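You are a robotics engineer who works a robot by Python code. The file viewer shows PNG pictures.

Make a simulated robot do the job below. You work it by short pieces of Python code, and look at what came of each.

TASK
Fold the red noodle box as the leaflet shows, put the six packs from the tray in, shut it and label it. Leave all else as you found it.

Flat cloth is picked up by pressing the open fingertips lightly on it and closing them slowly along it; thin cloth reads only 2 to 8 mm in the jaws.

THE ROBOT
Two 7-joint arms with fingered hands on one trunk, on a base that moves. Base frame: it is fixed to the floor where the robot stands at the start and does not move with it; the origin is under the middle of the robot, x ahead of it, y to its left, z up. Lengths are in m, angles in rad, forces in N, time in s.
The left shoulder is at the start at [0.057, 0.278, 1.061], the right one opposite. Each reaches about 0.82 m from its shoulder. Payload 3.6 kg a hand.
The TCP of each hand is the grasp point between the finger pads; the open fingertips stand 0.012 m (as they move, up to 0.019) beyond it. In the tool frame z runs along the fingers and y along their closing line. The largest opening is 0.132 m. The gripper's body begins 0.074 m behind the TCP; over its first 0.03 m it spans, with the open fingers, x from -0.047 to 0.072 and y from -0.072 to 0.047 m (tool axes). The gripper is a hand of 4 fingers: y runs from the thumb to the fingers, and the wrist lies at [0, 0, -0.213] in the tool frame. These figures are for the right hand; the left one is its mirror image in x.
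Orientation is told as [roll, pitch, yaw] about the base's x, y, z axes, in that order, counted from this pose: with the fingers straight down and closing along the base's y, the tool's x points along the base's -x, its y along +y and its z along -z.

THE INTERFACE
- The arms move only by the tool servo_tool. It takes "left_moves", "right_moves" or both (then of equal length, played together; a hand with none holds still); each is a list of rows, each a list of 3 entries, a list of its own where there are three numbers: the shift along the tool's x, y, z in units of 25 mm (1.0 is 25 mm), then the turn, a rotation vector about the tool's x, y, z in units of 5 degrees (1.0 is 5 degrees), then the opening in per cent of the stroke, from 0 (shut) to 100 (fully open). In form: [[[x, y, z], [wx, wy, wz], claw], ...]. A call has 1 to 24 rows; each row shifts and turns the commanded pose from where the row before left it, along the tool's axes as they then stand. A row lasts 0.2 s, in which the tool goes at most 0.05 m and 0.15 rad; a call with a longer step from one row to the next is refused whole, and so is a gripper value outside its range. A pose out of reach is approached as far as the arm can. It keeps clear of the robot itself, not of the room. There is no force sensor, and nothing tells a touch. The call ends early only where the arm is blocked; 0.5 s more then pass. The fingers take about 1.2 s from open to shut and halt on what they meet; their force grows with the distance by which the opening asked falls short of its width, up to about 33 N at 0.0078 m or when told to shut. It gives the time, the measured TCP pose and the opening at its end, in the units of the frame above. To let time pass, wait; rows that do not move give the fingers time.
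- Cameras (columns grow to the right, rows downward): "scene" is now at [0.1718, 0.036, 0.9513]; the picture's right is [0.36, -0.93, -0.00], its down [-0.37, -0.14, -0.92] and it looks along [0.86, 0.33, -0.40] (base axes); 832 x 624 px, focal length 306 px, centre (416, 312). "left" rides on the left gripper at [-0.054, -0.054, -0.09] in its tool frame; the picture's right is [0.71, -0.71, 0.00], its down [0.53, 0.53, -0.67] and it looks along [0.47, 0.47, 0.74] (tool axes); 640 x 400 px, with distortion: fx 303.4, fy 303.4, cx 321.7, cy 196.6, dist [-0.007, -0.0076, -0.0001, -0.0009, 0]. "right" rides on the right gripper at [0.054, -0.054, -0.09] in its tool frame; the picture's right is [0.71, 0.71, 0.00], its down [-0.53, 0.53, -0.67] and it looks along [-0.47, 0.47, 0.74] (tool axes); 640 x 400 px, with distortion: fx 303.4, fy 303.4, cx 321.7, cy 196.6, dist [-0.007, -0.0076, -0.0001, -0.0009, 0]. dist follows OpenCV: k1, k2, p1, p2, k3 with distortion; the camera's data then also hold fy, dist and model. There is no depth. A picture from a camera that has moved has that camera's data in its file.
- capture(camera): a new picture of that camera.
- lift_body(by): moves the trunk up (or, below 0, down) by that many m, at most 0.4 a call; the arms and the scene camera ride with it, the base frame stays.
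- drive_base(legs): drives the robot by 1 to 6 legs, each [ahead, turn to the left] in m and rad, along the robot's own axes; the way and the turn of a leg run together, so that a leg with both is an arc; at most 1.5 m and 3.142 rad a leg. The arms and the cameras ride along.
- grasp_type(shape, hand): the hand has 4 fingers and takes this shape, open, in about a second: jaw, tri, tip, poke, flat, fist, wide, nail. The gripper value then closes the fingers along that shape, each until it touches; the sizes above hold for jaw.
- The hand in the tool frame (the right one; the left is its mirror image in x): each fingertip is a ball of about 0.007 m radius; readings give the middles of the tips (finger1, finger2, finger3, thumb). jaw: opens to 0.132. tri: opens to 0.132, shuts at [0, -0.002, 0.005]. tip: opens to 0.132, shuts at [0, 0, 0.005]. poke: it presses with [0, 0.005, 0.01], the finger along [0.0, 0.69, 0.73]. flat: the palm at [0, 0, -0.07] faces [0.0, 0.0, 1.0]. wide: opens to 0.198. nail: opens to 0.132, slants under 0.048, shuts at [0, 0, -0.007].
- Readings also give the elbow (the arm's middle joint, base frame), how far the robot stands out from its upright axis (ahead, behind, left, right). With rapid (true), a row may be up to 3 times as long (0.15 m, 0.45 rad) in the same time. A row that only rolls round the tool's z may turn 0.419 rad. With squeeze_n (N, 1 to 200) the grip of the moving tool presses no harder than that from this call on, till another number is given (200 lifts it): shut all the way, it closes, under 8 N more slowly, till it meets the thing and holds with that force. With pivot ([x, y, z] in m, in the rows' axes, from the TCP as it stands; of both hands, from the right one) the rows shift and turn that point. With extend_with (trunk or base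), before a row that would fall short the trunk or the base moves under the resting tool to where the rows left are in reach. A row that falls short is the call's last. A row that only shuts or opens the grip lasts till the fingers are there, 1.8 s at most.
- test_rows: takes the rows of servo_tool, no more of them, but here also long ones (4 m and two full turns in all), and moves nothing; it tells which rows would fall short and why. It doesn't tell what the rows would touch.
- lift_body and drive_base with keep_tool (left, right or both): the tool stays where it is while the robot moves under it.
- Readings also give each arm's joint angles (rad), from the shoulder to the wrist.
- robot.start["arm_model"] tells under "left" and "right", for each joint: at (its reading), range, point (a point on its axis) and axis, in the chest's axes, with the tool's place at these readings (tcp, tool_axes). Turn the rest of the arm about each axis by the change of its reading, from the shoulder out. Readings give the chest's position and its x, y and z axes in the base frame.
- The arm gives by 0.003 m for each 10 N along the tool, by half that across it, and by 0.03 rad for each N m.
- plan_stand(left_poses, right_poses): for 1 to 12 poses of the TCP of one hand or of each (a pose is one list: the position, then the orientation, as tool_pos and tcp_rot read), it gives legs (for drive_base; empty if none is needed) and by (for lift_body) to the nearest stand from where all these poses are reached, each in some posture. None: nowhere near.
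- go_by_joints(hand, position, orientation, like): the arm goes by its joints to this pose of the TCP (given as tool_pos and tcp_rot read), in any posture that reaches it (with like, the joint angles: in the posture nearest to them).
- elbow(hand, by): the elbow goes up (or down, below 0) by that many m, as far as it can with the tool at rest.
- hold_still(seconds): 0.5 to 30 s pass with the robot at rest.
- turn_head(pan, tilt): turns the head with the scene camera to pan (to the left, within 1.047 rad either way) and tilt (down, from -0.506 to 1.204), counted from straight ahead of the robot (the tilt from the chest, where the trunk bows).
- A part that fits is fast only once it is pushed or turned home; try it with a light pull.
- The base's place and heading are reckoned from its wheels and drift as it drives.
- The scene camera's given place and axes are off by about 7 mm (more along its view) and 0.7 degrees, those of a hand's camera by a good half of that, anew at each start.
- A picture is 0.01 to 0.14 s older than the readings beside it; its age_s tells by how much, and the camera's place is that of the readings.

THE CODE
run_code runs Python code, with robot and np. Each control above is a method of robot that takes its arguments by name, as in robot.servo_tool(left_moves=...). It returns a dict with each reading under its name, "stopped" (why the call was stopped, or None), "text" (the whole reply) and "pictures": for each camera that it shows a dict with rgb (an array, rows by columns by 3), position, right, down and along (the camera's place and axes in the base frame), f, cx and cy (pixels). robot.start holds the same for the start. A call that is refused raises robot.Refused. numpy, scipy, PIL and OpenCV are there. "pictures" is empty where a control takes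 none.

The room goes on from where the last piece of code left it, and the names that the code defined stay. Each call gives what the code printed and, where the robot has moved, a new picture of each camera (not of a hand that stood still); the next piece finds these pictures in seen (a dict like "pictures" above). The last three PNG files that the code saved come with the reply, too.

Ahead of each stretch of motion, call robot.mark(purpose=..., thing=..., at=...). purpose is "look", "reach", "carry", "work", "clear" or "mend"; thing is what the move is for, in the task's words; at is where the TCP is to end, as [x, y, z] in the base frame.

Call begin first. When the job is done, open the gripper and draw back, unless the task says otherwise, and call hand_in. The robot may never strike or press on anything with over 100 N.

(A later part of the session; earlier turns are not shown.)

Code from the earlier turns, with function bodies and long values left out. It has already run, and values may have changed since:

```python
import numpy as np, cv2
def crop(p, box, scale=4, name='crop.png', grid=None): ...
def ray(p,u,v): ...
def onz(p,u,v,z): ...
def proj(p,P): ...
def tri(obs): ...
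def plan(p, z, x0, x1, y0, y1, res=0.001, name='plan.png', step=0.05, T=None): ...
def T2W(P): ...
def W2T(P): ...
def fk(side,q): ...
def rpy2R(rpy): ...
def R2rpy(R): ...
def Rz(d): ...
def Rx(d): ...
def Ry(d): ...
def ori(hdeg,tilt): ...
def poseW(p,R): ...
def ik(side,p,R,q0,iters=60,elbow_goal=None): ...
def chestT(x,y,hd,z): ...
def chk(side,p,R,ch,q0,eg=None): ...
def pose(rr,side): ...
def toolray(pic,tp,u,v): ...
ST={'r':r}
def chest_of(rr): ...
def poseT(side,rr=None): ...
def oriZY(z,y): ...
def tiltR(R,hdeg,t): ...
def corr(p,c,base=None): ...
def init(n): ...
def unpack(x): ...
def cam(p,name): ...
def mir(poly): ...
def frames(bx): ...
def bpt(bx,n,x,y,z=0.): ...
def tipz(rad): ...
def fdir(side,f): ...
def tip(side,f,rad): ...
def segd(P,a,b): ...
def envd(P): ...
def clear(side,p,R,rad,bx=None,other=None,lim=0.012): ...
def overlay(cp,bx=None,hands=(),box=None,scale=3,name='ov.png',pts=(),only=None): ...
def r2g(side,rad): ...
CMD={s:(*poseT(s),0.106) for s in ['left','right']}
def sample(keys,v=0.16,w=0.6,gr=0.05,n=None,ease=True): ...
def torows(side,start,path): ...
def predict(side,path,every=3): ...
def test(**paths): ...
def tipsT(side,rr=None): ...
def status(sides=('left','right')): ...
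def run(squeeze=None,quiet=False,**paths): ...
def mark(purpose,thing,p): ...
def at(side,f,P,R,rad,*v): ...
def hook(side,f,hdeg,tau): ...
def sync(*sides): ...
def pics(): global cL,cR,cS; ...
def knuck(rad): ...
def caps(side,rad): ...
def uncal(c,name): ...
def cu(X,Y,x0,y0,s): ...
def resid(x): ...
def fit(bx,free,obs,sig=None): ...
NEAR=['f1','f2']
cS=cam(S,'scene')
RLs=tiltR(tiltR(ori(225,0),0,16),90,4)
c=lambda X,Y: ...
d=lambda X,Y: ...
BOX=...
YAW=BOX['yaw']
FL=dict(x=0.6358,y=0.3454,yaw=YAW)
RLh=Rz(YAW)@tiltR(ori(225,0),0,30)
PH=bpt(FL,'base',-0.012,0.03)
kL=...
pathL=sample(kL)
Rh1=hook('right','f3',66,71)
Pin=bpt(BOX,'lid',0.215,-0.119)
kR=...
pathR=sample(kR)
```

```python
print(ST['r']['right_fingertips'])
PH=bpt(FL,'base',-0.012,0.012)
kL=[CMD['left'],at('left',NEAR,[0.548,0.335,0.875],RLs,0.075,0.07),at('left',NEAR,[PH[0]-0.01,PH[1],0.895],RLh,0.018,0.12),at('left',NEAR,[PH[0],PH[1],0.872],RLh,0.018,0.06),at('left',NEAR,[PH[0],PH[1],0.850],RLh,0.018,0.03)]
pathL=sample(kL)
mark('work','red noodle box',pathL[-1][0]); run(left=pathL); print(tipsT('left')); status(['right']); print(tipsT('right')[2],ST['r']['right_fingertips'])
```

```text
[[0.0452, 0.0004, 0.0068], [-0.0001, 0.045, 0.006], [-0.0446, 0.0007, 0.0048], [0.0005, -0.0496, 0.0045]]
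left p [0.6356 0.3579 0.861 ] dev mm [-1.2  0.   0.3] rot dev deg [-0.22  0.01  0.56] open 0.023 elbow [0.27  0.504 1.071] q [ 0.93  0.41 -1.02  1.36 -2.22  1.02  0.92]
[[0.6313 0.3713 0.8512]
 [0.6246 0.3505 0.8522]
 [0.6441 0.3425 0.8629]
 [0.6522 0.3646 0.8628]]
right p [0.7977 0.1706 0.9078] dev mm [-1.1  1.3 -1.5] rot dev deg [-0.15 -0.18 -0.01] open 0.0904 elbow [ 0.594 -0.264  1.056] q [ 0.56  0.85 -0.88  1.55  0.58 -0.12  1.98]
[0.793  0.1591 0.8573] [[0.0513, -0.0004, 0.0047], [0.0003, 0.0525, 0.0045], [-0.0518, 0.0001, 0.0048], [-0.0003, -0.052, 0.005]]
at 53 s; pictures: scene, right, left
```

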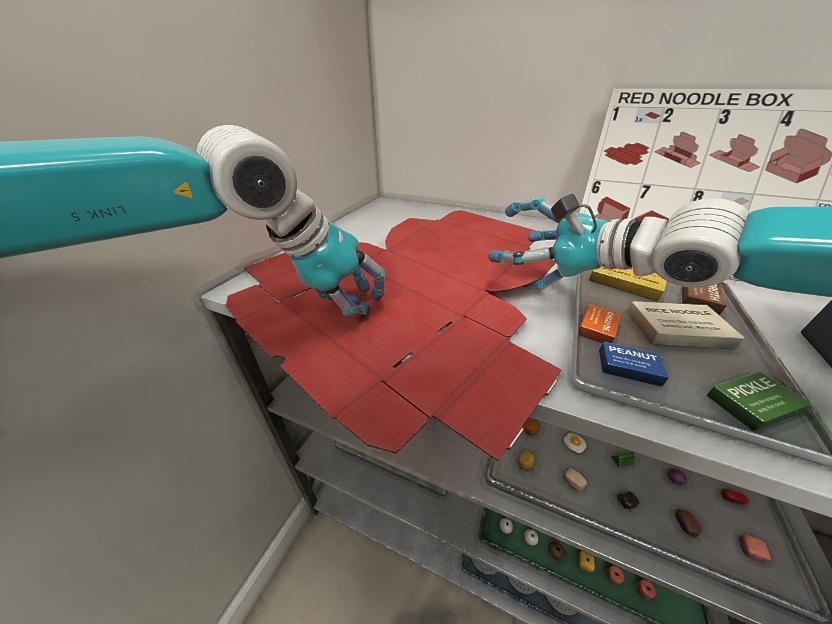

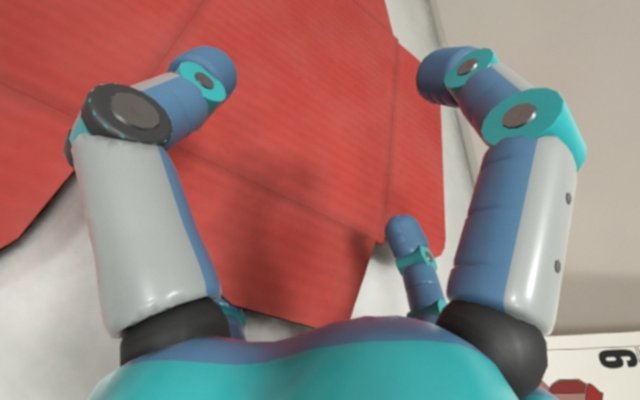

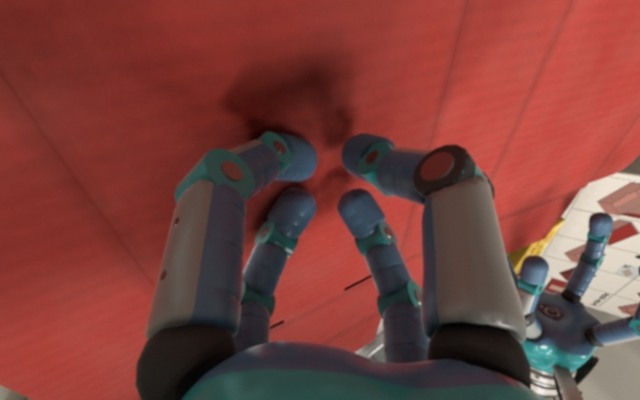

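```python
pics(); crop(cS,(210,200,580,465),4,'a.png',10);
```

```text
at 53 s; pictures: a.png
```

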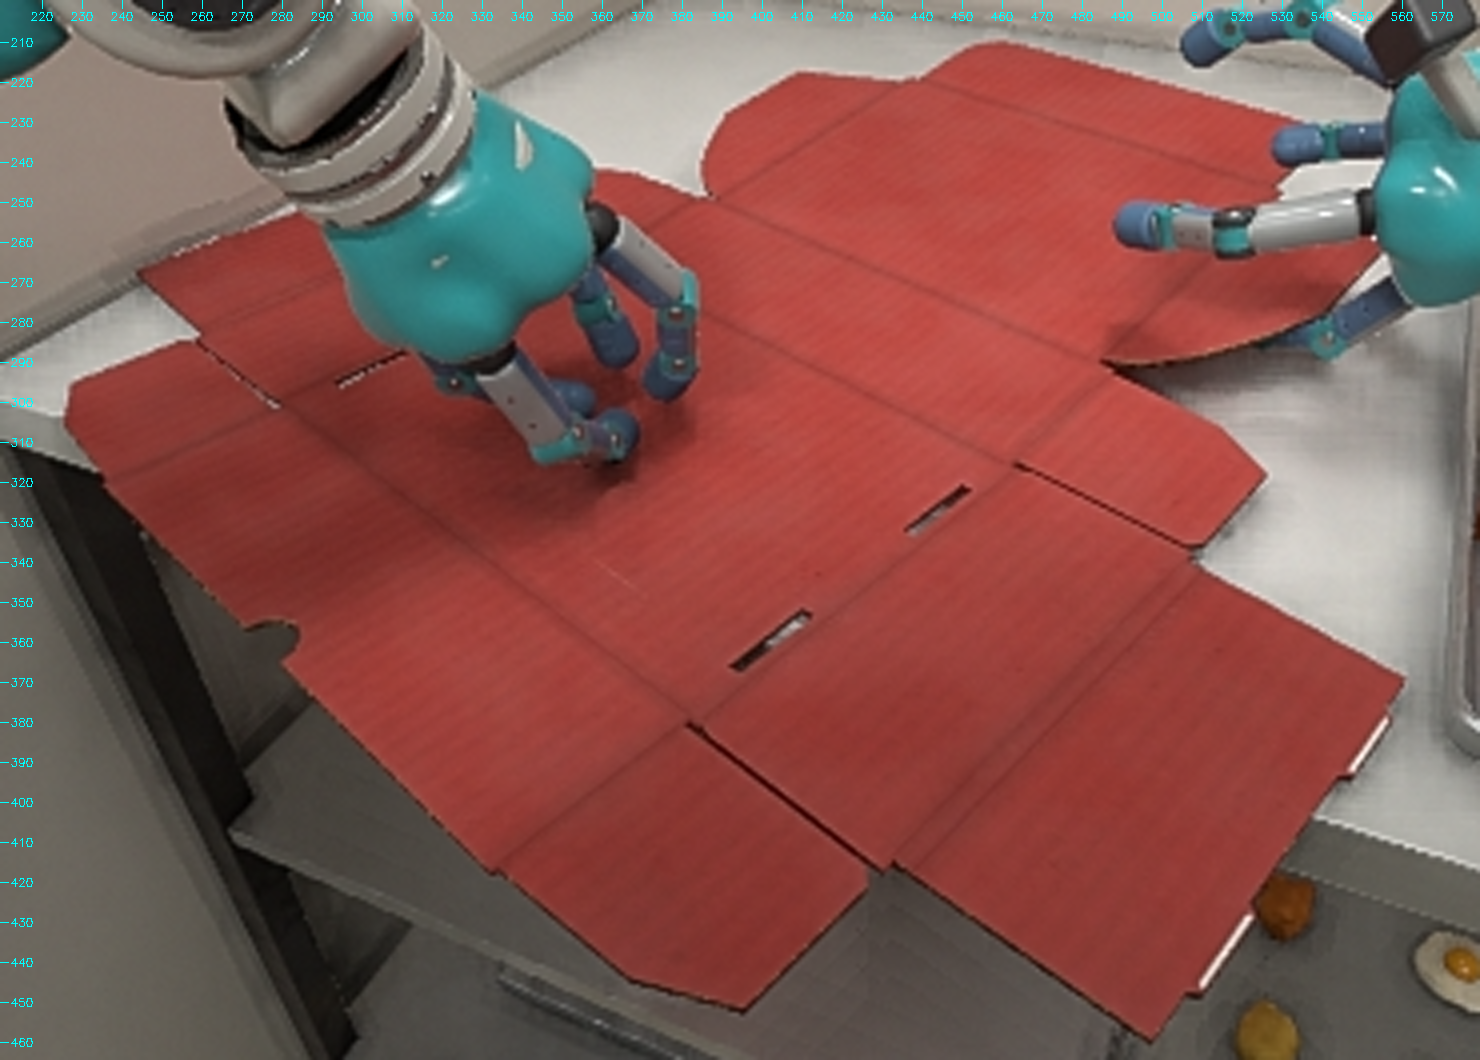

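```python
c=lambda X,Y:cu(X,Y,210,200,4)
obsS=dict(LWf=c(137,274),LFe=c(72,383),LFe2=c(63,426),nL=c(243,628),nR=c(282,663),fTR=c(493,873),RFe2=c(630,980),RFe=c(745,1011),RWf=c(1154,1041),RWb=c(1406,681),sRf=c(771,640),sRb=c(937,510),bFR=c(689,723),bFL=c(280,407),bBR=c(1014,463),RBe=c(1269,474),RBe2=c(1222,428),DLf=c(800,72),DLf2=c(728,112),VL=c(714,198),V=c(1103,361),lTR=c(1282,192))
BOX=fit(dict(x=0.636,y=0.346,yaw=-20),['x','y','yaw','dz','pitch','roll','back','lid'],[(cS,obsS)])
FL=dict(x=BOX['x'],y=BOX['y'],yaw=BOX['yaw']); YAW=BOX['yaw']
R0_,t0_=frames(BOX)['lid']; print('tip in lid',R0_.T@(tipsT('right')[2]-t0_))
def lidkey(a,lag,tau,hd,x=0.213,y=-0.119,rad=0.052):
    R=Rz(YAW)@Ry(-(a-lag))@hook('right','f3',hd,tau)
    return at('right','f3',bpt(dict(FL,back=a),'lid',x,y,-0.0095),R,rad)
tab=[(20,16,75,87),(35,18,80,88),(55,18,82,92),(75,18,80,98),(95,20,78,102),(110,22,76,104),(120,24,75,104)]
ch=chest_of(ST['r']); q=np.array(ST['r']['right_joint angles'])
for t_ in tab:
    k=lidkey(*t_); q,e,el,d=chk('right',k[0],k[1],ch,q)
    print(t_[0],k[0].round(3),'wrist',(k[0]-0.213*k[1][:,2]).round(3),q.round(2),round(e,4),el.round(2),'|',clear('right',*k,dict(FL,back=t_[0]),('left',*CMD['left'])))
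print(W2T(ST['r']['chest position']),cS['position'])
```

```text
{'x': 0.6347, 'y': 0.3478, 'yaw': -18.7573, 'dz': 0.003, 'pitch': -0.6531, 'roll': 0.1054, 'back': 6.2325, 'lid': 1.0636} res [-0.5 -0.2 -0.3  0.7 -0.  -0.1  0.8  0.   0.1  0.3 -0.1  0.4 -0.4 -0.1 -0.3 -0.1 -0.4 -0.2  0.2 -0.2  0.6  0.1  0.8  0.3  0.2 -0.4 -0.7 -1.1  0.3  0.9 -0.2
 -0.2 -0.4 -0.7  0.2 -0.1  0.   0.4  0.2 -0.1 -0.3  0.5  0.5  0. ]
tip in lid [ 0.211  -0.1277 -0.0047]
20 [0.793 0.177 0.93 ] wrist [ 0.713 -0.012  0.984] [ 0.55  0.84 -0.86  1.57  0.54 -0.07  1.95] 0.0 [ 0.59 -0.26  1.06] | f3p/dR:-7 f3m/dR:-4 f3t/dR:-0 f3t/lid:5
35 [0.767 0.182 0.961] wrist [ 0.683 -0.011  0.995] [ 0.42  0.78 -0.7   1.71  0.34 -0.12  1.79] 0.0 [ 0.56 -0.27  1.03] | f3p/dR:-4 f3t/dR:-0 f3m/dR:0 f3t/lid:5
55 [0.721 0.195 0.989] wrist [ 0.642 -0.001  1.017] [ 0.38  0.77 -0.69  1.88  0.14 -0.24  1.61] 0.0 [ 0.56 -0.28  1.02] | f3p/dR:-2 f3t/dR:-0 f3m/dR:3 f3t/lid:5
75 [0.671 0.214 0.998] wrist [0.59  0.022 1.043] [ 0.44  0.77 -0.81  2.06 -0.02 -0.51  1.44] 0.0 [ 0.57 -0.27  1.03] | f3p/dR:-2 f3t/dR:-0 f3m/dR:3 f3t/lid:5
95 [0.621 0.233 0.99 ] wrist [0.525 0.05  1.043] [ 0.47  0.67 -0.95  2.15 -0.23 -0.8   1.24] 0.0 [ 0.56 -0.23  1.01] | f3p/dR:-3 f3t/dR:-0 f3m/dR:3 f3t/lid:5 f2t/dR:12 f2t/lid:12
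110 [0.587 0.246 0.972] wrist [0.475 0.073 1.024] [ 0.46  0.55 -1.07  2.13 -0.45 -0.97  1.11] 0.0001 [ 0.54 -0.21  0.99] | f3p/dR:-4 f3t/dR:-0 f3m/dR:2 f3t/lid:5 f2t/dR:9 f2t/lid:9 f2m/dR:10
120 [0.566 0.254 0.957] wrist [0.445 0.084 1.   ] [ 0.44  0.47 -1.15  2.07 -0.63 -1.02  1.05] 0.0 [ 0.52 -0.19  0.97] | f3p/dR:-4 f3t/dR:-0 f3m/dR:2 f3t/lid:5 f2t/lid:7 f2t/dR:7 f2m/lid:7
[0.1855 0.0623 1.2286] [0.3283 0.1366 1.1096]
at 53 s; pictures: none, as the robot has not moved
```

```python
tab=[(18,15,75,86),(35,18,81,88),(60,19,84,91)]
pathR=sample([CMD['right']]+[lidkey(*t_) for t_ in tab],v=0.07,w=0.4)
p,R,g=CMD['left']; pathL=[(p-[0,0,0.0025],R,g)]
pathR=[CMD['right']]+pathR
t=test(right=pathR); print(t)
if 'every row is in reach' in t:
    mark('work','red noodle box',pathR[-1][0]); run(left=pathL,right=pathR); print(tipsT('left')[:2],tipsT('right')[2],ST['r']['right_fingertips'][2])
```

```text
every row is in reach
right fingertips at the last pose, as now bent (base frame): [[0.711, 0.061, 1.031], [0.771, 0.02, 1.027], [0.763, 0.017, 0.954], [0.703, 0.059, 0.959]]
left p [0.6354 0.3582 0.8609] dev mm [-1.4  0.4  2.7] rot dev deg [-0.15 -0.19  0.52] open 0.0229 elbow [0.271 0.507 1.071] q [ 0.92  0.41 -1.02  1.36 -2.22  1.02  0.92]
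right p [0.7079 0.1974 0.992 ] dev mm [-1.1  0.1 -1.9] rot dev deg [ 0.12 -0.26 -0.12] open 0.0903 elbow [ 0.54  -0.274  1.007] q [ 0.33  0.73 -0.66  1.91  0.08 -0.23  1.54]
[[0.6317 0.3732 0.8496]
 [0.6231 0.3493 0.8502]] [0.7398 0.1881 0.9532] [-0.0506, -0.0006, 0.0067]
at 56 s; pictures: scene, right
```

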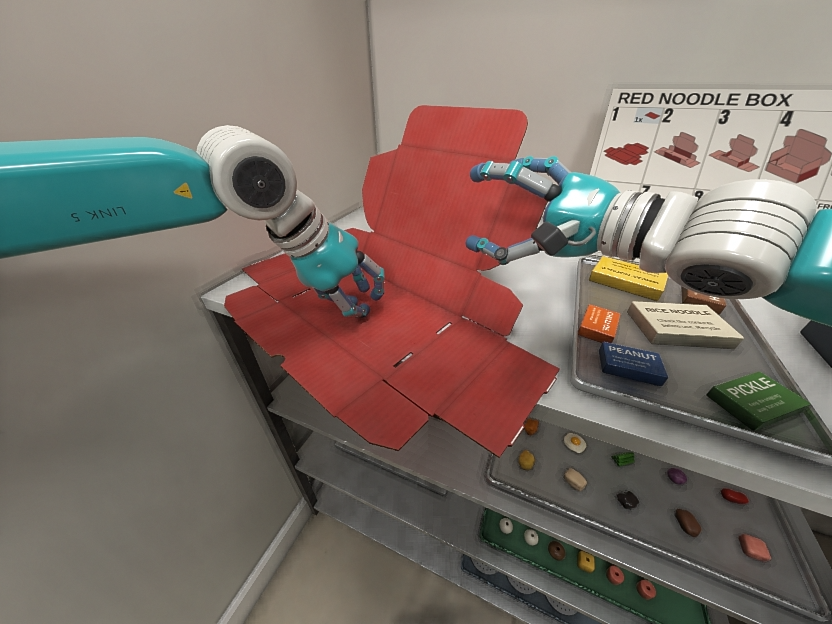

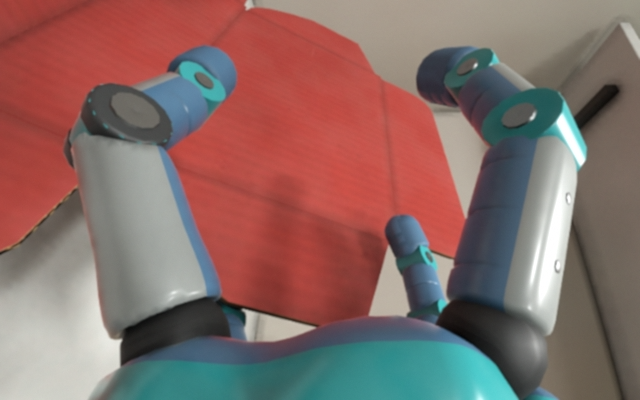

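```python
pics(); crop(cS,(330,95,580,385),4,'a.png',10);
```

```text
at 56 s; pictures: a.png
```

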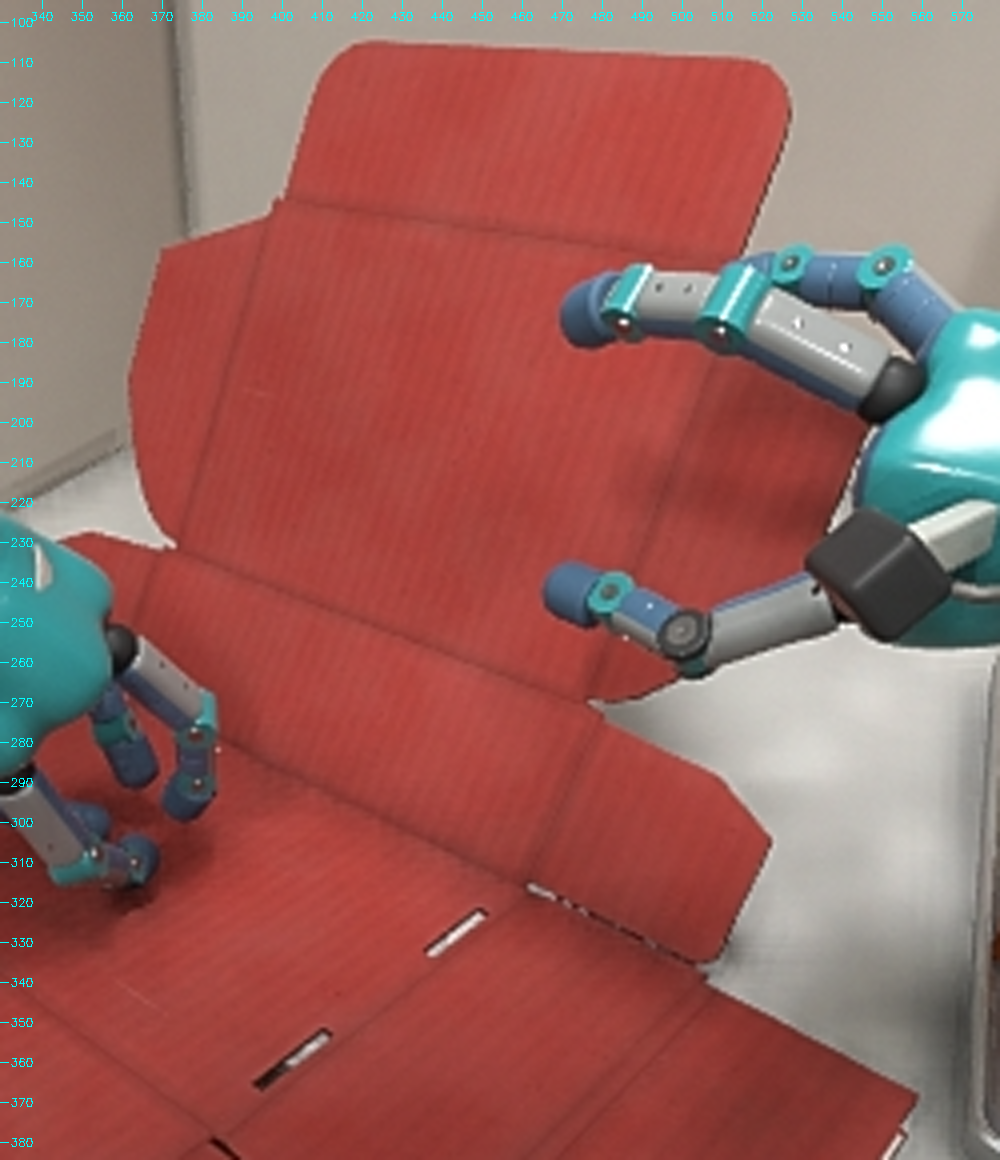

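```python
c=lambda X,Y:cu(X,Y,330,95,4)
obsS=dict(lTL=c(274,199),DLf=c(161,250),DLf2=c(128,385),VL=c(178,549),V=c(587,702),RBe=c(774,838),RBe2=c(722,776),bBR=c(526,884),sRb=c(457,931),sRf=c(293,1058),bFR=c(211,1139),RWb=c(919,1096),LBe2=c(90,531))
BOX=fit(dict(BOX,back=55),['x','y','yaw','dz','back','lid','dL','ebR'],[(cS,obsS),(cR,dict(V=(76,187),lTL=(378,76),DLf=(357,43),VL=(249,8)))])
R0_,t0_=frames(BOX)['lid']; print('tip in lid',R0_.T@(tipsT('right')[2]-t0_))
overlay(cR,BOX,[],None,2,'b.png',only=['lid','dR','dL','tuck'])
```

```text
{'x': 0.6307, 'y': 0.3493, 'yaw': -17.2385, 'dz': 0.0024, 'pitch': -0.6531, 'roll': 0.1054, 'back': 47.5731, 'lid': 14.5543, 'dL': 0.9962, 'ebR': -0.3747} res [ -0.4   0.1  -0.1   0.3  -0.   -0.9  -0.5   0.3   1.3   1.2   0.6  -0.3   0.2  -0.4   0.3   0.8  -0.7   0.4  -0.3   1.9  -0.    2.4   0.5  -0.8   0.8   0.3
  46.4 -27.4   0.9   0.6  -0.5  -0.1  -6.2   2.3]
tip in lid [ 0.2103 -0.1214  0.0002]
at 56 s; pictures: b.png
```

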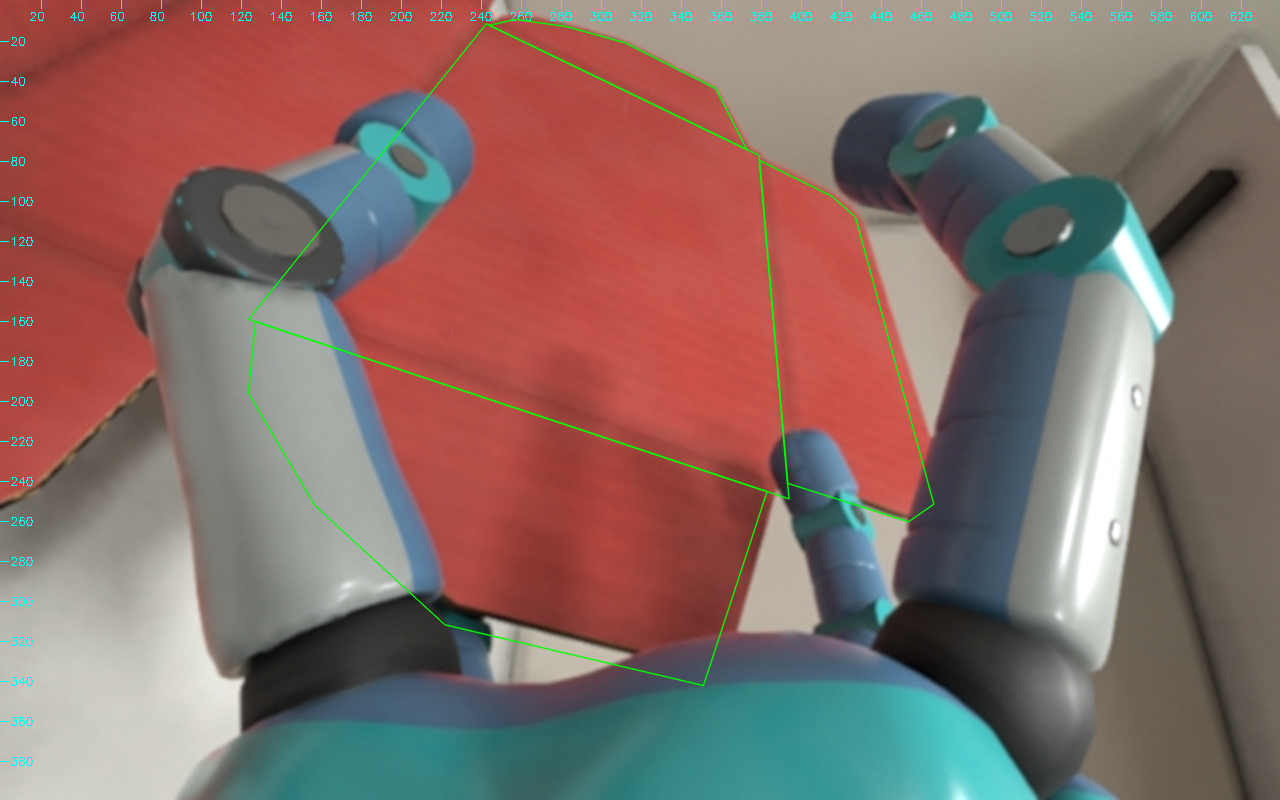

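```python
BOX=fit(dict(BOX,back=50,dR=10),['x','y','yaw','dz','back','lid','dR'],[(cS,obsS),(cR,dict(lTL=(378,76),DLf=(357,43),VL=(249,8),RBe2=(76,187) ,Df2=(222,300)) if 0 else dict(lTL=(378,76),DLf=(357,43),VL=(249,8),Df2=(223,301)))])
FL=dict(x=BOX['x'],y=BOX['y'],yaw=BOX['yaw']); YAW=BOX['yaw']
R0_,t0_=frames(BOX)['lid']; print('tip in lid',R0_.T@(tipsT('right')[2]-t0_))
for a in [95,100,105,110,115]: print(a,clear('left',*poseT('left'),0.018,dict(FL,back=a,lid=15),lim=0.03))
def lidkey(a,lag,tau,hd,lid=14,x=0.211,y=-0.120,rad=0.052,off=-0.003):
    R=Rz(YAW)@Ry(-(a+lid-lag))@hook('right','f3',hd,tau)
    return at('right','f3',bpt(dict(FL,back=a,lid=lid),'lid',x,y,off),R,rad)
print(lidkey(48,21,84,90)[0],CMD['right'][0])
tab=[(65,21,84,93),(85,22,84,96),(100,24,83,98),(110,26,82,99)]
ch=chest_of(ST['r']); q=np.array(ST['r']['right_joint angles'])
for t_ in tab:
    k=lidkey(*t_); q,e,el,d=chk('right',k[0],k[1],ch,q)
    print(t_[0],k[0].round(3),'wrist',(k[0]-0.213*k[1][:,2]).round(3),q.round(2),round(e,4),el.round(2),'|',clear('right',*k,dict(FL,back=t_[0],lid=14,dR=12),('left',*CMD['left'])))
pathR=sample([CMD['right']]+[lidkey(*t_) for t_ in tab],v=0.07,w=0.4); print(len(pathR),test(right=pathR))
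```

```text
{'x': 0.6339, 'y': 0.35, 'yaw': -17.5245, 'dz': -0.0003, 'pitch': -0.6531, 'roll': 0.1054, 'back': 52.0684, 'lid': 9.4737, 'dL': 0.9962, 'ebR': -0.3747, 'dR': 4.6041} res [-0.5 -0.1 -0.2  0.  -0.3 -1.3 -1.3 -0.1  0.   0.9 -0.6 -0.1 -1.  -0.5  0.3  1.2 -0.6  0.7 -0.   1.6  0.3  1.9 -0.7 -0.5  0.3 -0.1  1.   0.8 -0.3  0.1 -5.3
  1.   1.   0.4]
tip in lid [ 0.2105 -0.1223 -0.0012]
95 f2t/base:-1 f1t/base:-1 f1t/table:1 f2t/table:1 f1m/base:5 f2m/base:6 f1m/table:7
100 f2t/base:-1 f1t/base:-1 f1t/table:1 f2t/table:1 f1m/base:5 f2m/base:6 f1m/table:7
105 f2t/base:-1 f1t/base:-1 f1t/table:1 f2t/table:1 f1m/base:5 f2m/base:6 f1m/table:7
110 f2t/base:-1 f1t/base:-1 wristb/tuck:1 f1t/table:1 f2t/table:1 f1m/base:5 f2m/base:6
115 wristb/tuck:-23 wrist/tuck:-2 f2t/base:-1 f1t/base:-1 wrist/lid:-0 f1t/table:1 f2t/table:1
[0.7141 0.1993 0.9881] [0.709  0.1974 0.9939]
65 [0.671 0.213 0.995] wrist [0.595 0.015 1.016] [ 0.34  0.71 -0.73  1.99 -0.09 -0.33  1.39] 0.0001 [ 0.54 -0.27  1.  ] | f3t/dR:-4 f3t/lid:3 f3m/dR:5 f3p/dR:5 f2t/dR:12
85 [0.621 0.229 0.987] wrist [0.542 0.033 1.013] [ 0.34  0.65 -0.85  2.08 -0.3  -0.49  1.19] 0.0 [ 0.53 -0.26  0.99] | f3t/dR:-4 f3t/lid:3 f3m/dR:5 f3p/dR:6 f2t/dR:11 f2m/dR:12
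100 [0.587 0.24  0.97 ] wrist [0.499 0.049 0.999] [ 0.32  0.57 -0.95  2.09 -0.48 -0.62  1.04] 0.0001 [ 0.51 -0.24  0.97] | f3t/dR:-4 f3t/lid:3 f3m/dR:5 f3p/dR:6 f2t/dR:9 f2m/dR:10
110 [0.567 0.248 0.954] wrist [0.472 0.059 0.983] [ 0.29  0.51 -1.    2.05 -0.62 -0.67  0.96] 0.0 [ 0.5  -0.23  0.96] | f3t/dR:-4 f3t/lid:3 f3m/dR:5 f3p/dR:6 f2t/dR:7 f2m/dR:8 f2t/lid:11
14 every row is in reach
right fingertips at the last pose, as now bent (base frame): [[0.571, 0.151, 0.944], [0.608, 0.13, 1.003], [0.65, 0.089, 0.961], [0.612, 0.109, 0.902]]
at 56 s; pictures: scene
```

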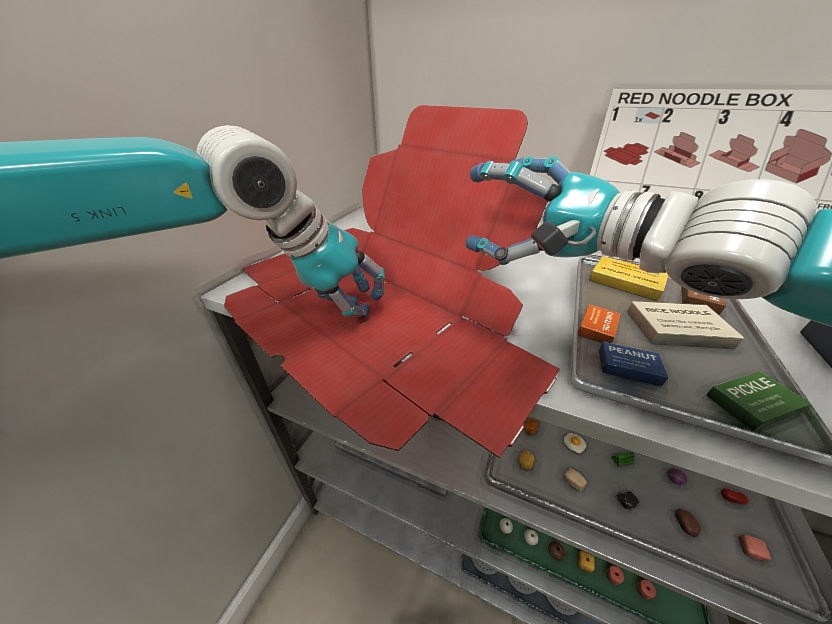

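```python
mark('work','red noodle box',pathR[-1][0]); run(right=pathR); status(['left']); print(tipsT('right')[2],ST['r']['right_fingertips'][2])
S=robot.capture(camera='scene')['pictures']['scene']; crop(S,(220,40,580,470),3,'a.png',10);
```

```text
right p [0.5669 0.2478 0.9522] dev mm [-0.2  0.2 -2. ] rot dev deg [ 0.12 -0.06 -0.09] open 0.0904 elbow [ 0.501 -0.225  0.961] q [ 0.31  0.52 -1.02  2.06 -0.64 -0.68  1.  ]
left p [0.6352 0.358  0.8612] dev mm [-1.6  0.1  3. ] rot dev deg [-0.15 -0.19  0.52] open 0.0223 elbow [0.271 0.507 1.071] q [ 0.92  0.41 -1.02  1.36 -2.22  1.02  0.92]
[0.6144 0.2305 0.9591] [-0.0508, -0.0005, 0.0051]
at 60 s; pictures: scene, right, a.png
```

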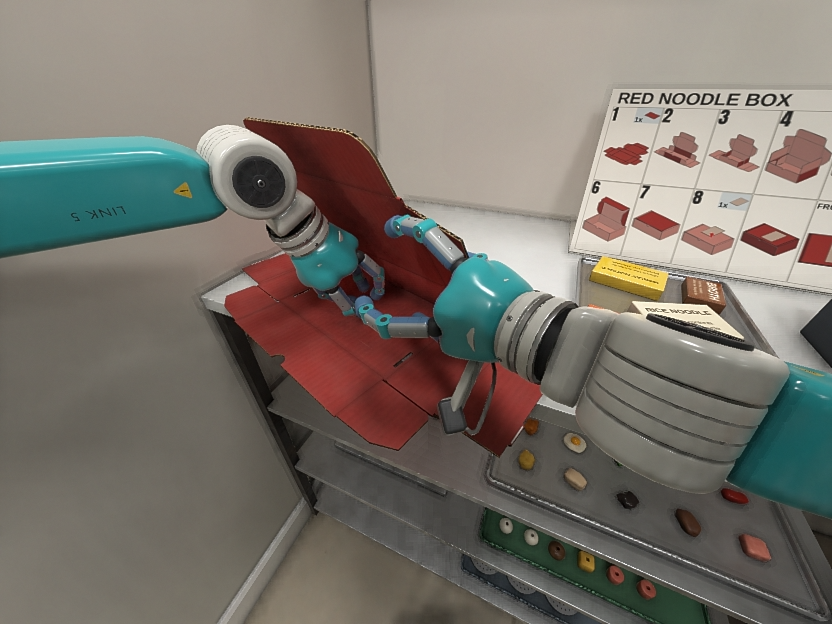

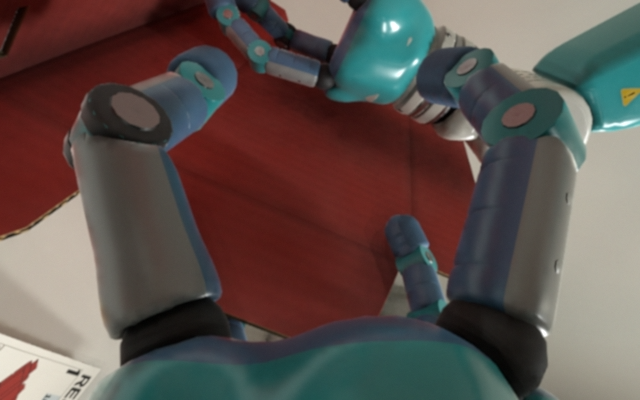

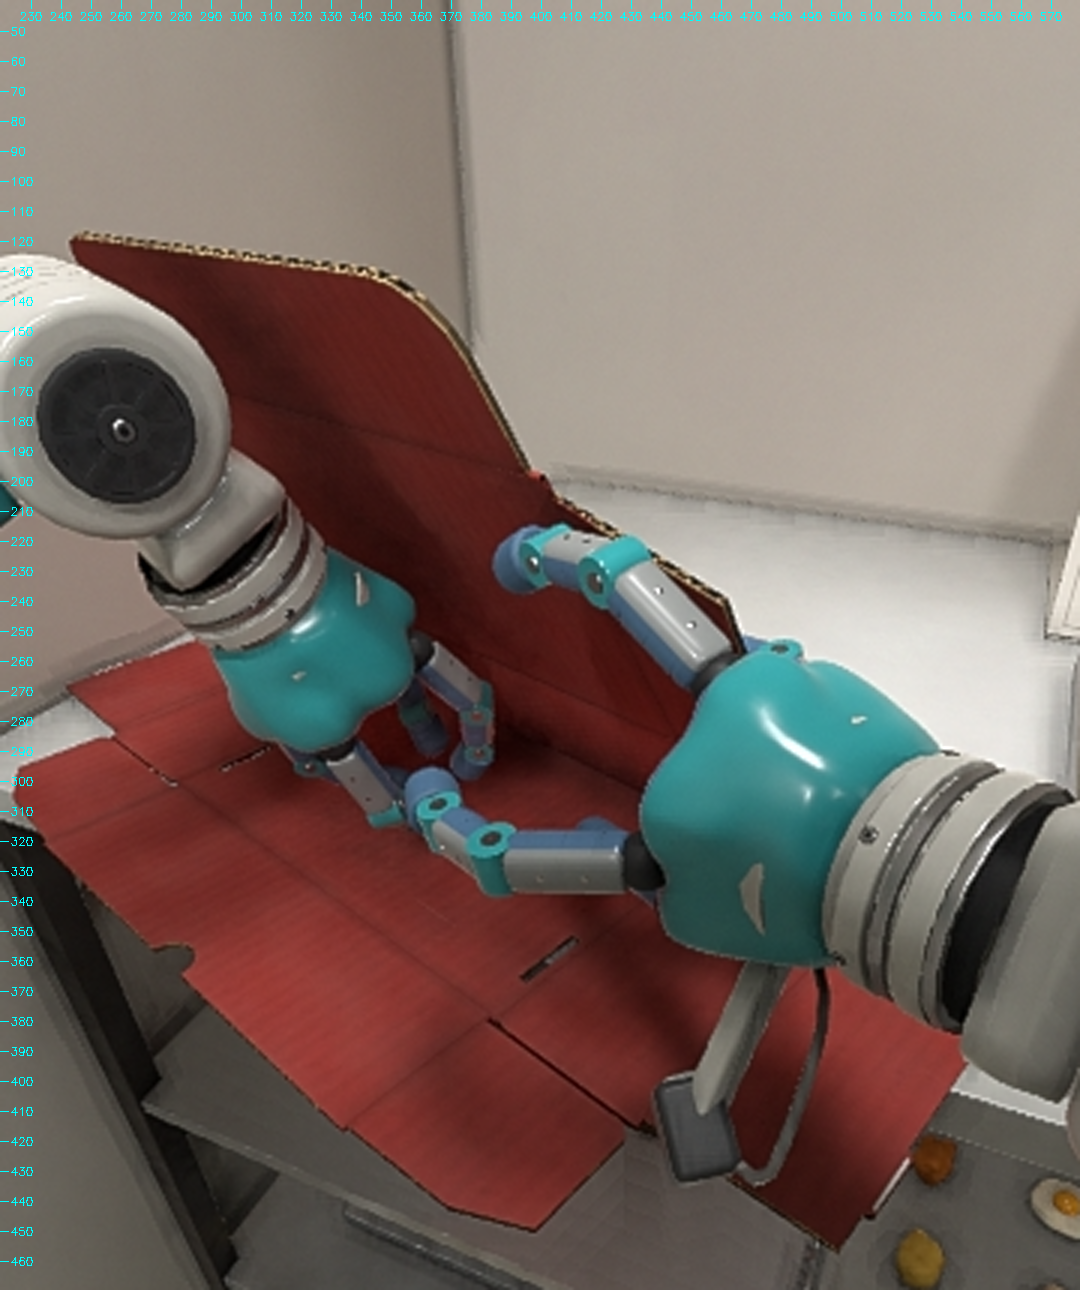

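```python
pics(); c=lambda X,Y:cu(X,Y,220,40,3)
obsS=dict(lTR=c(533,473),Df=c(727,600),RFe=c(539,1228),RFe2=c(449,1208),bFR=c(490,1019),nR=c(183,973),LWf=c(66,687),sRf=c(549,958),RWf=c(838,1250))
BOX=fit(dict(BOX,back=108,lid=14,dR=10,pitch=0,roll=0),['x','y','yaw','dz','back','lid','dR'],[(cS,obsS),(cR,dict(Df2=(222,316),RBe2=(76,191)) if 0 else dict(Df2=(221,315),sRb=(14,33)))])
overlay(cR,BOX,[],None,2,'b.png',only=['lid','dR','ebR','tuck','back'])
tab=[(95,24,83,98,10),(78,22,84,96,3)]
pathR=sample([CMD['right']]+[lidkey(*t_) for t_ in tab],v=0.07,w=0.4)
mark('clear','red noodle box',pathR[-1][0]); run(right=pathR)
S=robot.capture(camera='scene')['pictures']['scene']; crop(S,(220,40,580,470),3,'a.png',10);
```

```text
{'x': 0.6335, 'y': 0.3482, 'yaw': -18.0589, 'dz': 0.0043, 'pitch': 0, 'roll': 0, 'back': 119.4298, 'lid': 2.2935, 'dL': 0.9962, 'ebR': -0.3747, 'dR': 0.3131} res [ 0.5  0.5 -1.6 -2.2 -1.9  1.3 -1.1  0.5 -0.4 -0.7 -1.1  1.  -0.7 -0.4  0.6 -0.5  0.9  0.4 -1.1 -0.6 -0.2  6.8]
right p [0.6564 0.2177 0.9988] dev mm [ 2.  -0.5 -0.8] rot dev deg [ 0.19 -0.33 -0.13] open 0.0903 elbow [ 0.547 -0.267  1.013] q [ 0.38  0.73 -0.77  2.04 -0.04 -0.4   1.35]
at 62 s; pictures: scene, right, b.png, a.png
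```

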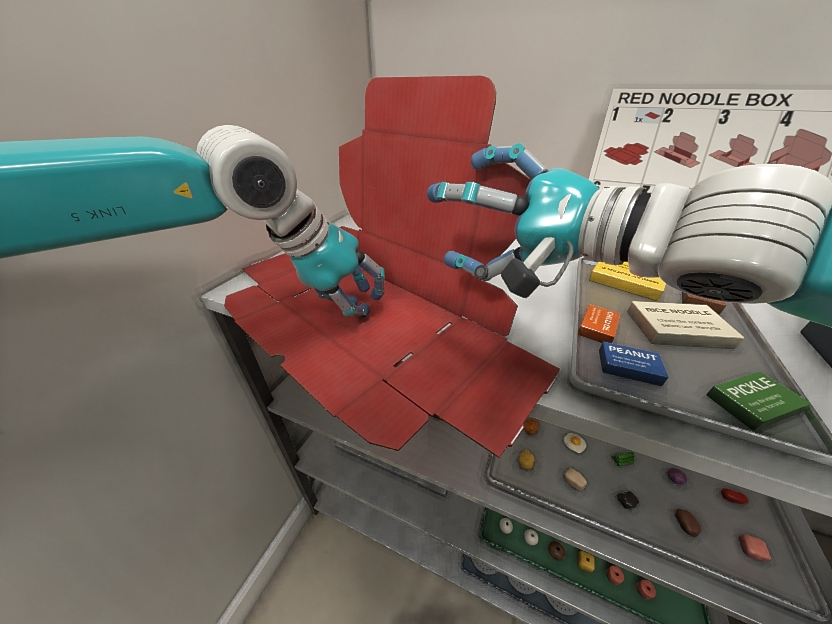

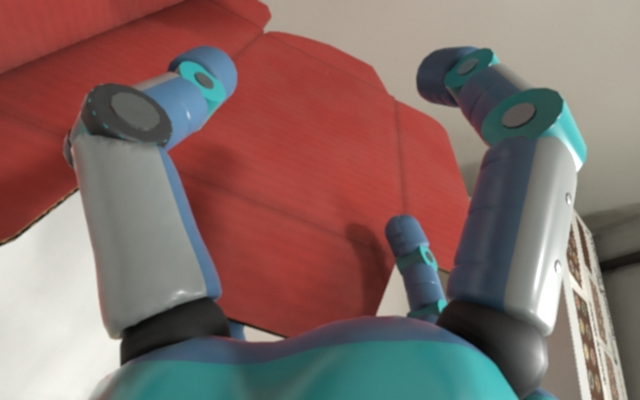

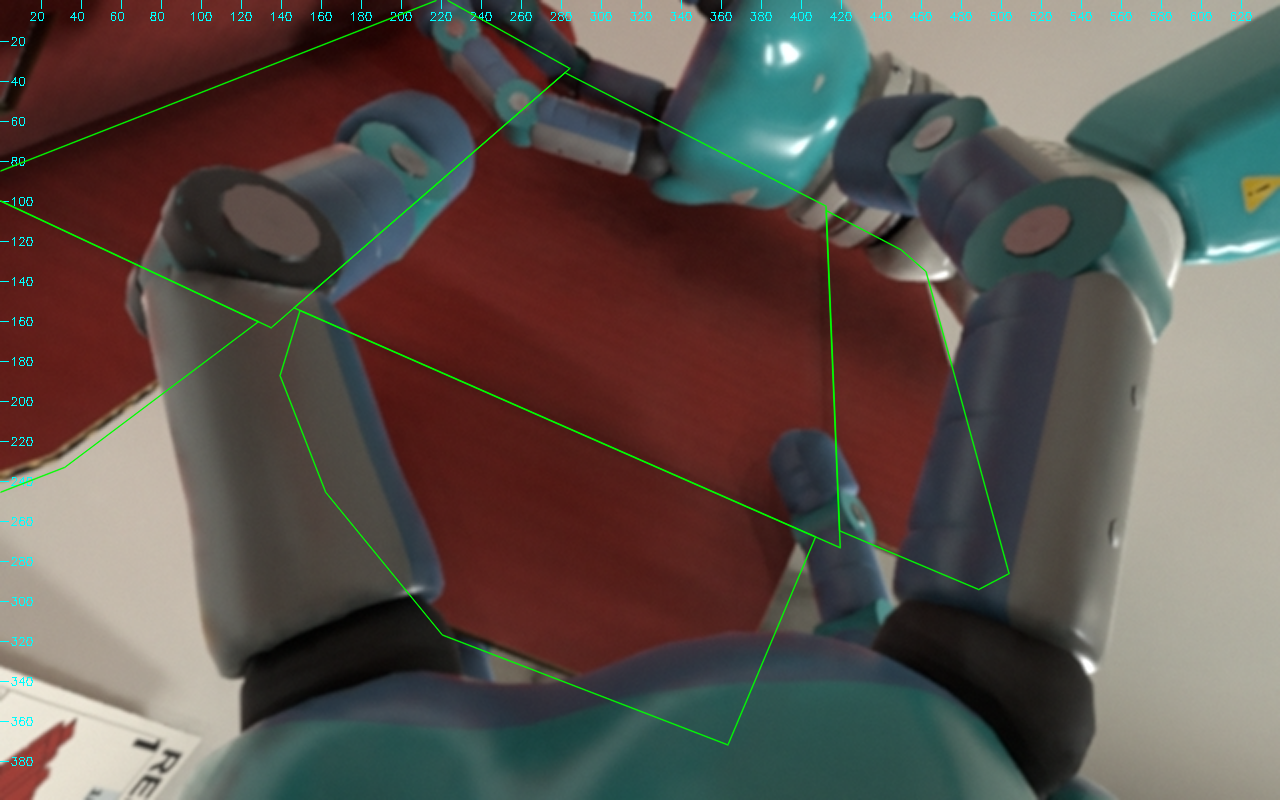

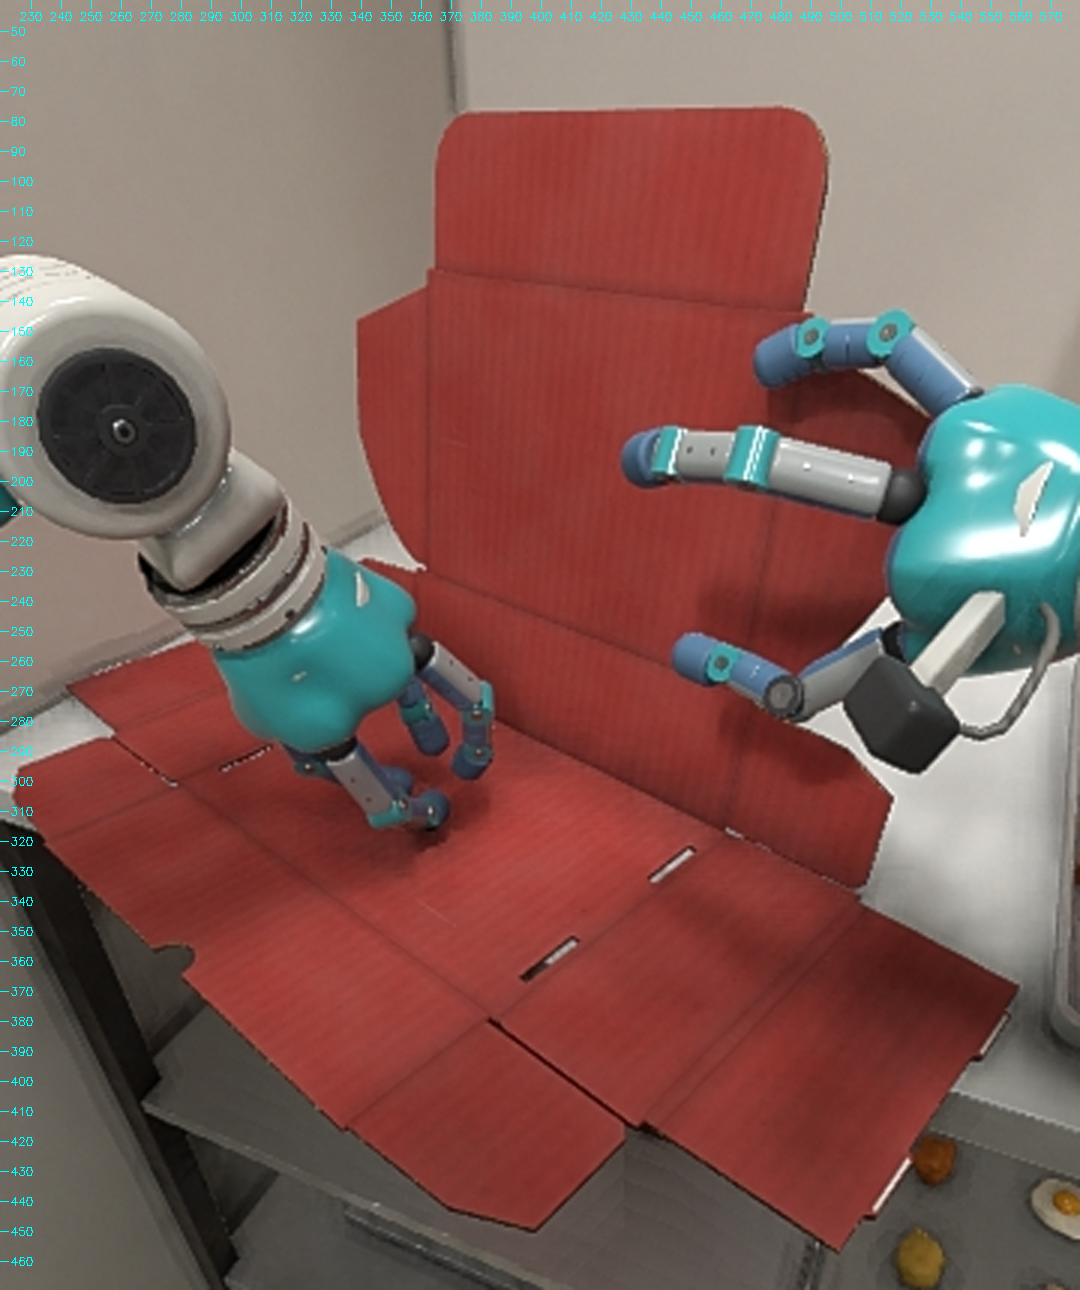

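```python
pics(); c=lambda X,Y:cu(X,Y,220,40,3)
obsS=dict(lTL=c(428,268),lTR=c(812,314),DLf=c(357,320),DLf2=c(358,425),VL=c(427,568),RBe=c(894,797),RBe2=c(849,746),bBR=c(724,828),sRb=c(673,865),RFe=c(539,1228),bFR=c(490,1019),nR=c(183,973),LWf=c(66,687),sRf=c(549,958),RWf=c(838,1250),RWb=c(1019,987),bFL=c(177,786))
BOX=fit(dict(BOX,back=75,lid=3,dR=0,pitch=0,roll=0),['x','y','yaw','dz','back','lid','dR','dL'],[(cS,obsS),(cR,dict(lTL=(393,99),DLf=(375,69),VL=(263,32),Df2=(222,317)))])
R0_,t0_=frames(BOX)['lid']; print('tip in lid',R0_.T@(tipsT('right')[2]-t0_), 'f2',R0_.T@(tipsT('right')[1]-t0_))
overlay(cR,BOX,[],None,2,'b.png',only=['lid','dR','ebR','tuck','dL'])
```

```text
{'x': 0.6353, 'y': 0.3492, 'yaw': -18.0163, 'dz': 0.0015, 'pitch': 0, 'roll': 0, 'back': 79.4706, 'lid': 1.704, 'dL': 1.3492, 'ebR': -0.3747, 'dR': -0.4424} res [ 0.6 -1.1  1.2 -1.2  0.2 -1.   0.6  1.9 -0.9 -0.2 -0.2 -0.7 -0.8 -0.3  1.5  0.5  0.2 -0.9 -1.6  0.8 -0.1 -0.4  0.   1.4  0.2  0.4  0.7 -0.1 -0.  -0.2  0.4
 -0.8 -0.4 -0.7  1.5 -0.  -1.9 -1.8  1.1  0.6 -3.9 -0.5]
tip in lid [ 0.209  -0.1184 -0.007 ] f2 [ 0.2765 -0.1086  0.0222]
at 62 s; pictures: b.png
```

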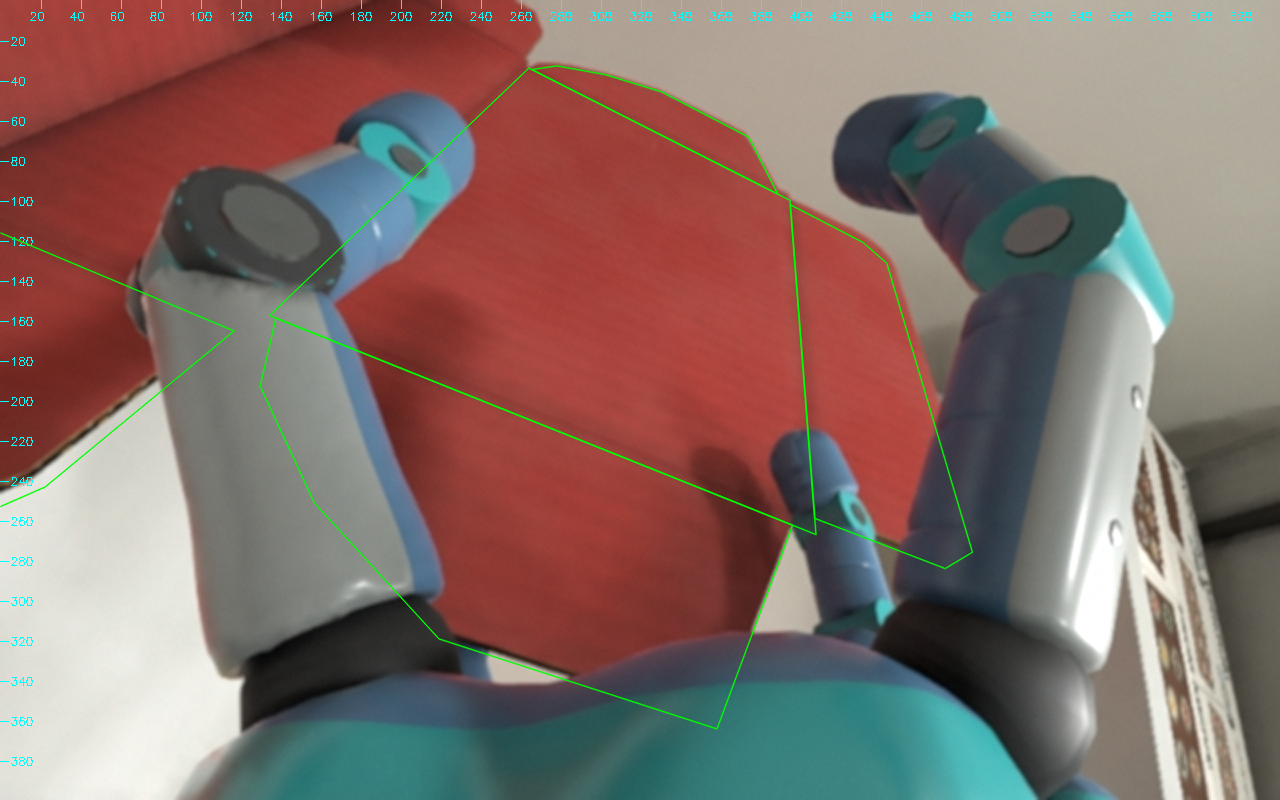

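```python
FL=dict(x=BOX['x'],y=BOX['y'],yaw=BOX['yaw']); YAW=BOX['yaw']
pathR=sample([CMD['right'],lidkey(62,10,84,94,0,off=-0.007)],v=0.06,w=0.4)
mark('clear','red noodle box',pathR[-1][0]); run(right=pathR)
S=robot.capture(camera='scene')['pictures']['scene']; crop(S,(220,40,580,470),3,'a.png',10);
```

```text
right p [0.6969 0.2034 0.9869] dev mm [-0.9  0.2 -1.7] rot dev deg [-0.2  -0.27  0.19] open 0.0903 elbow [ 0.552 -0.276  1.017] q [ 0.38  0.76 -0.72  1.92  0.06 -0.25  1.41]
at 64 s; pictures: scene, right, a.png
```

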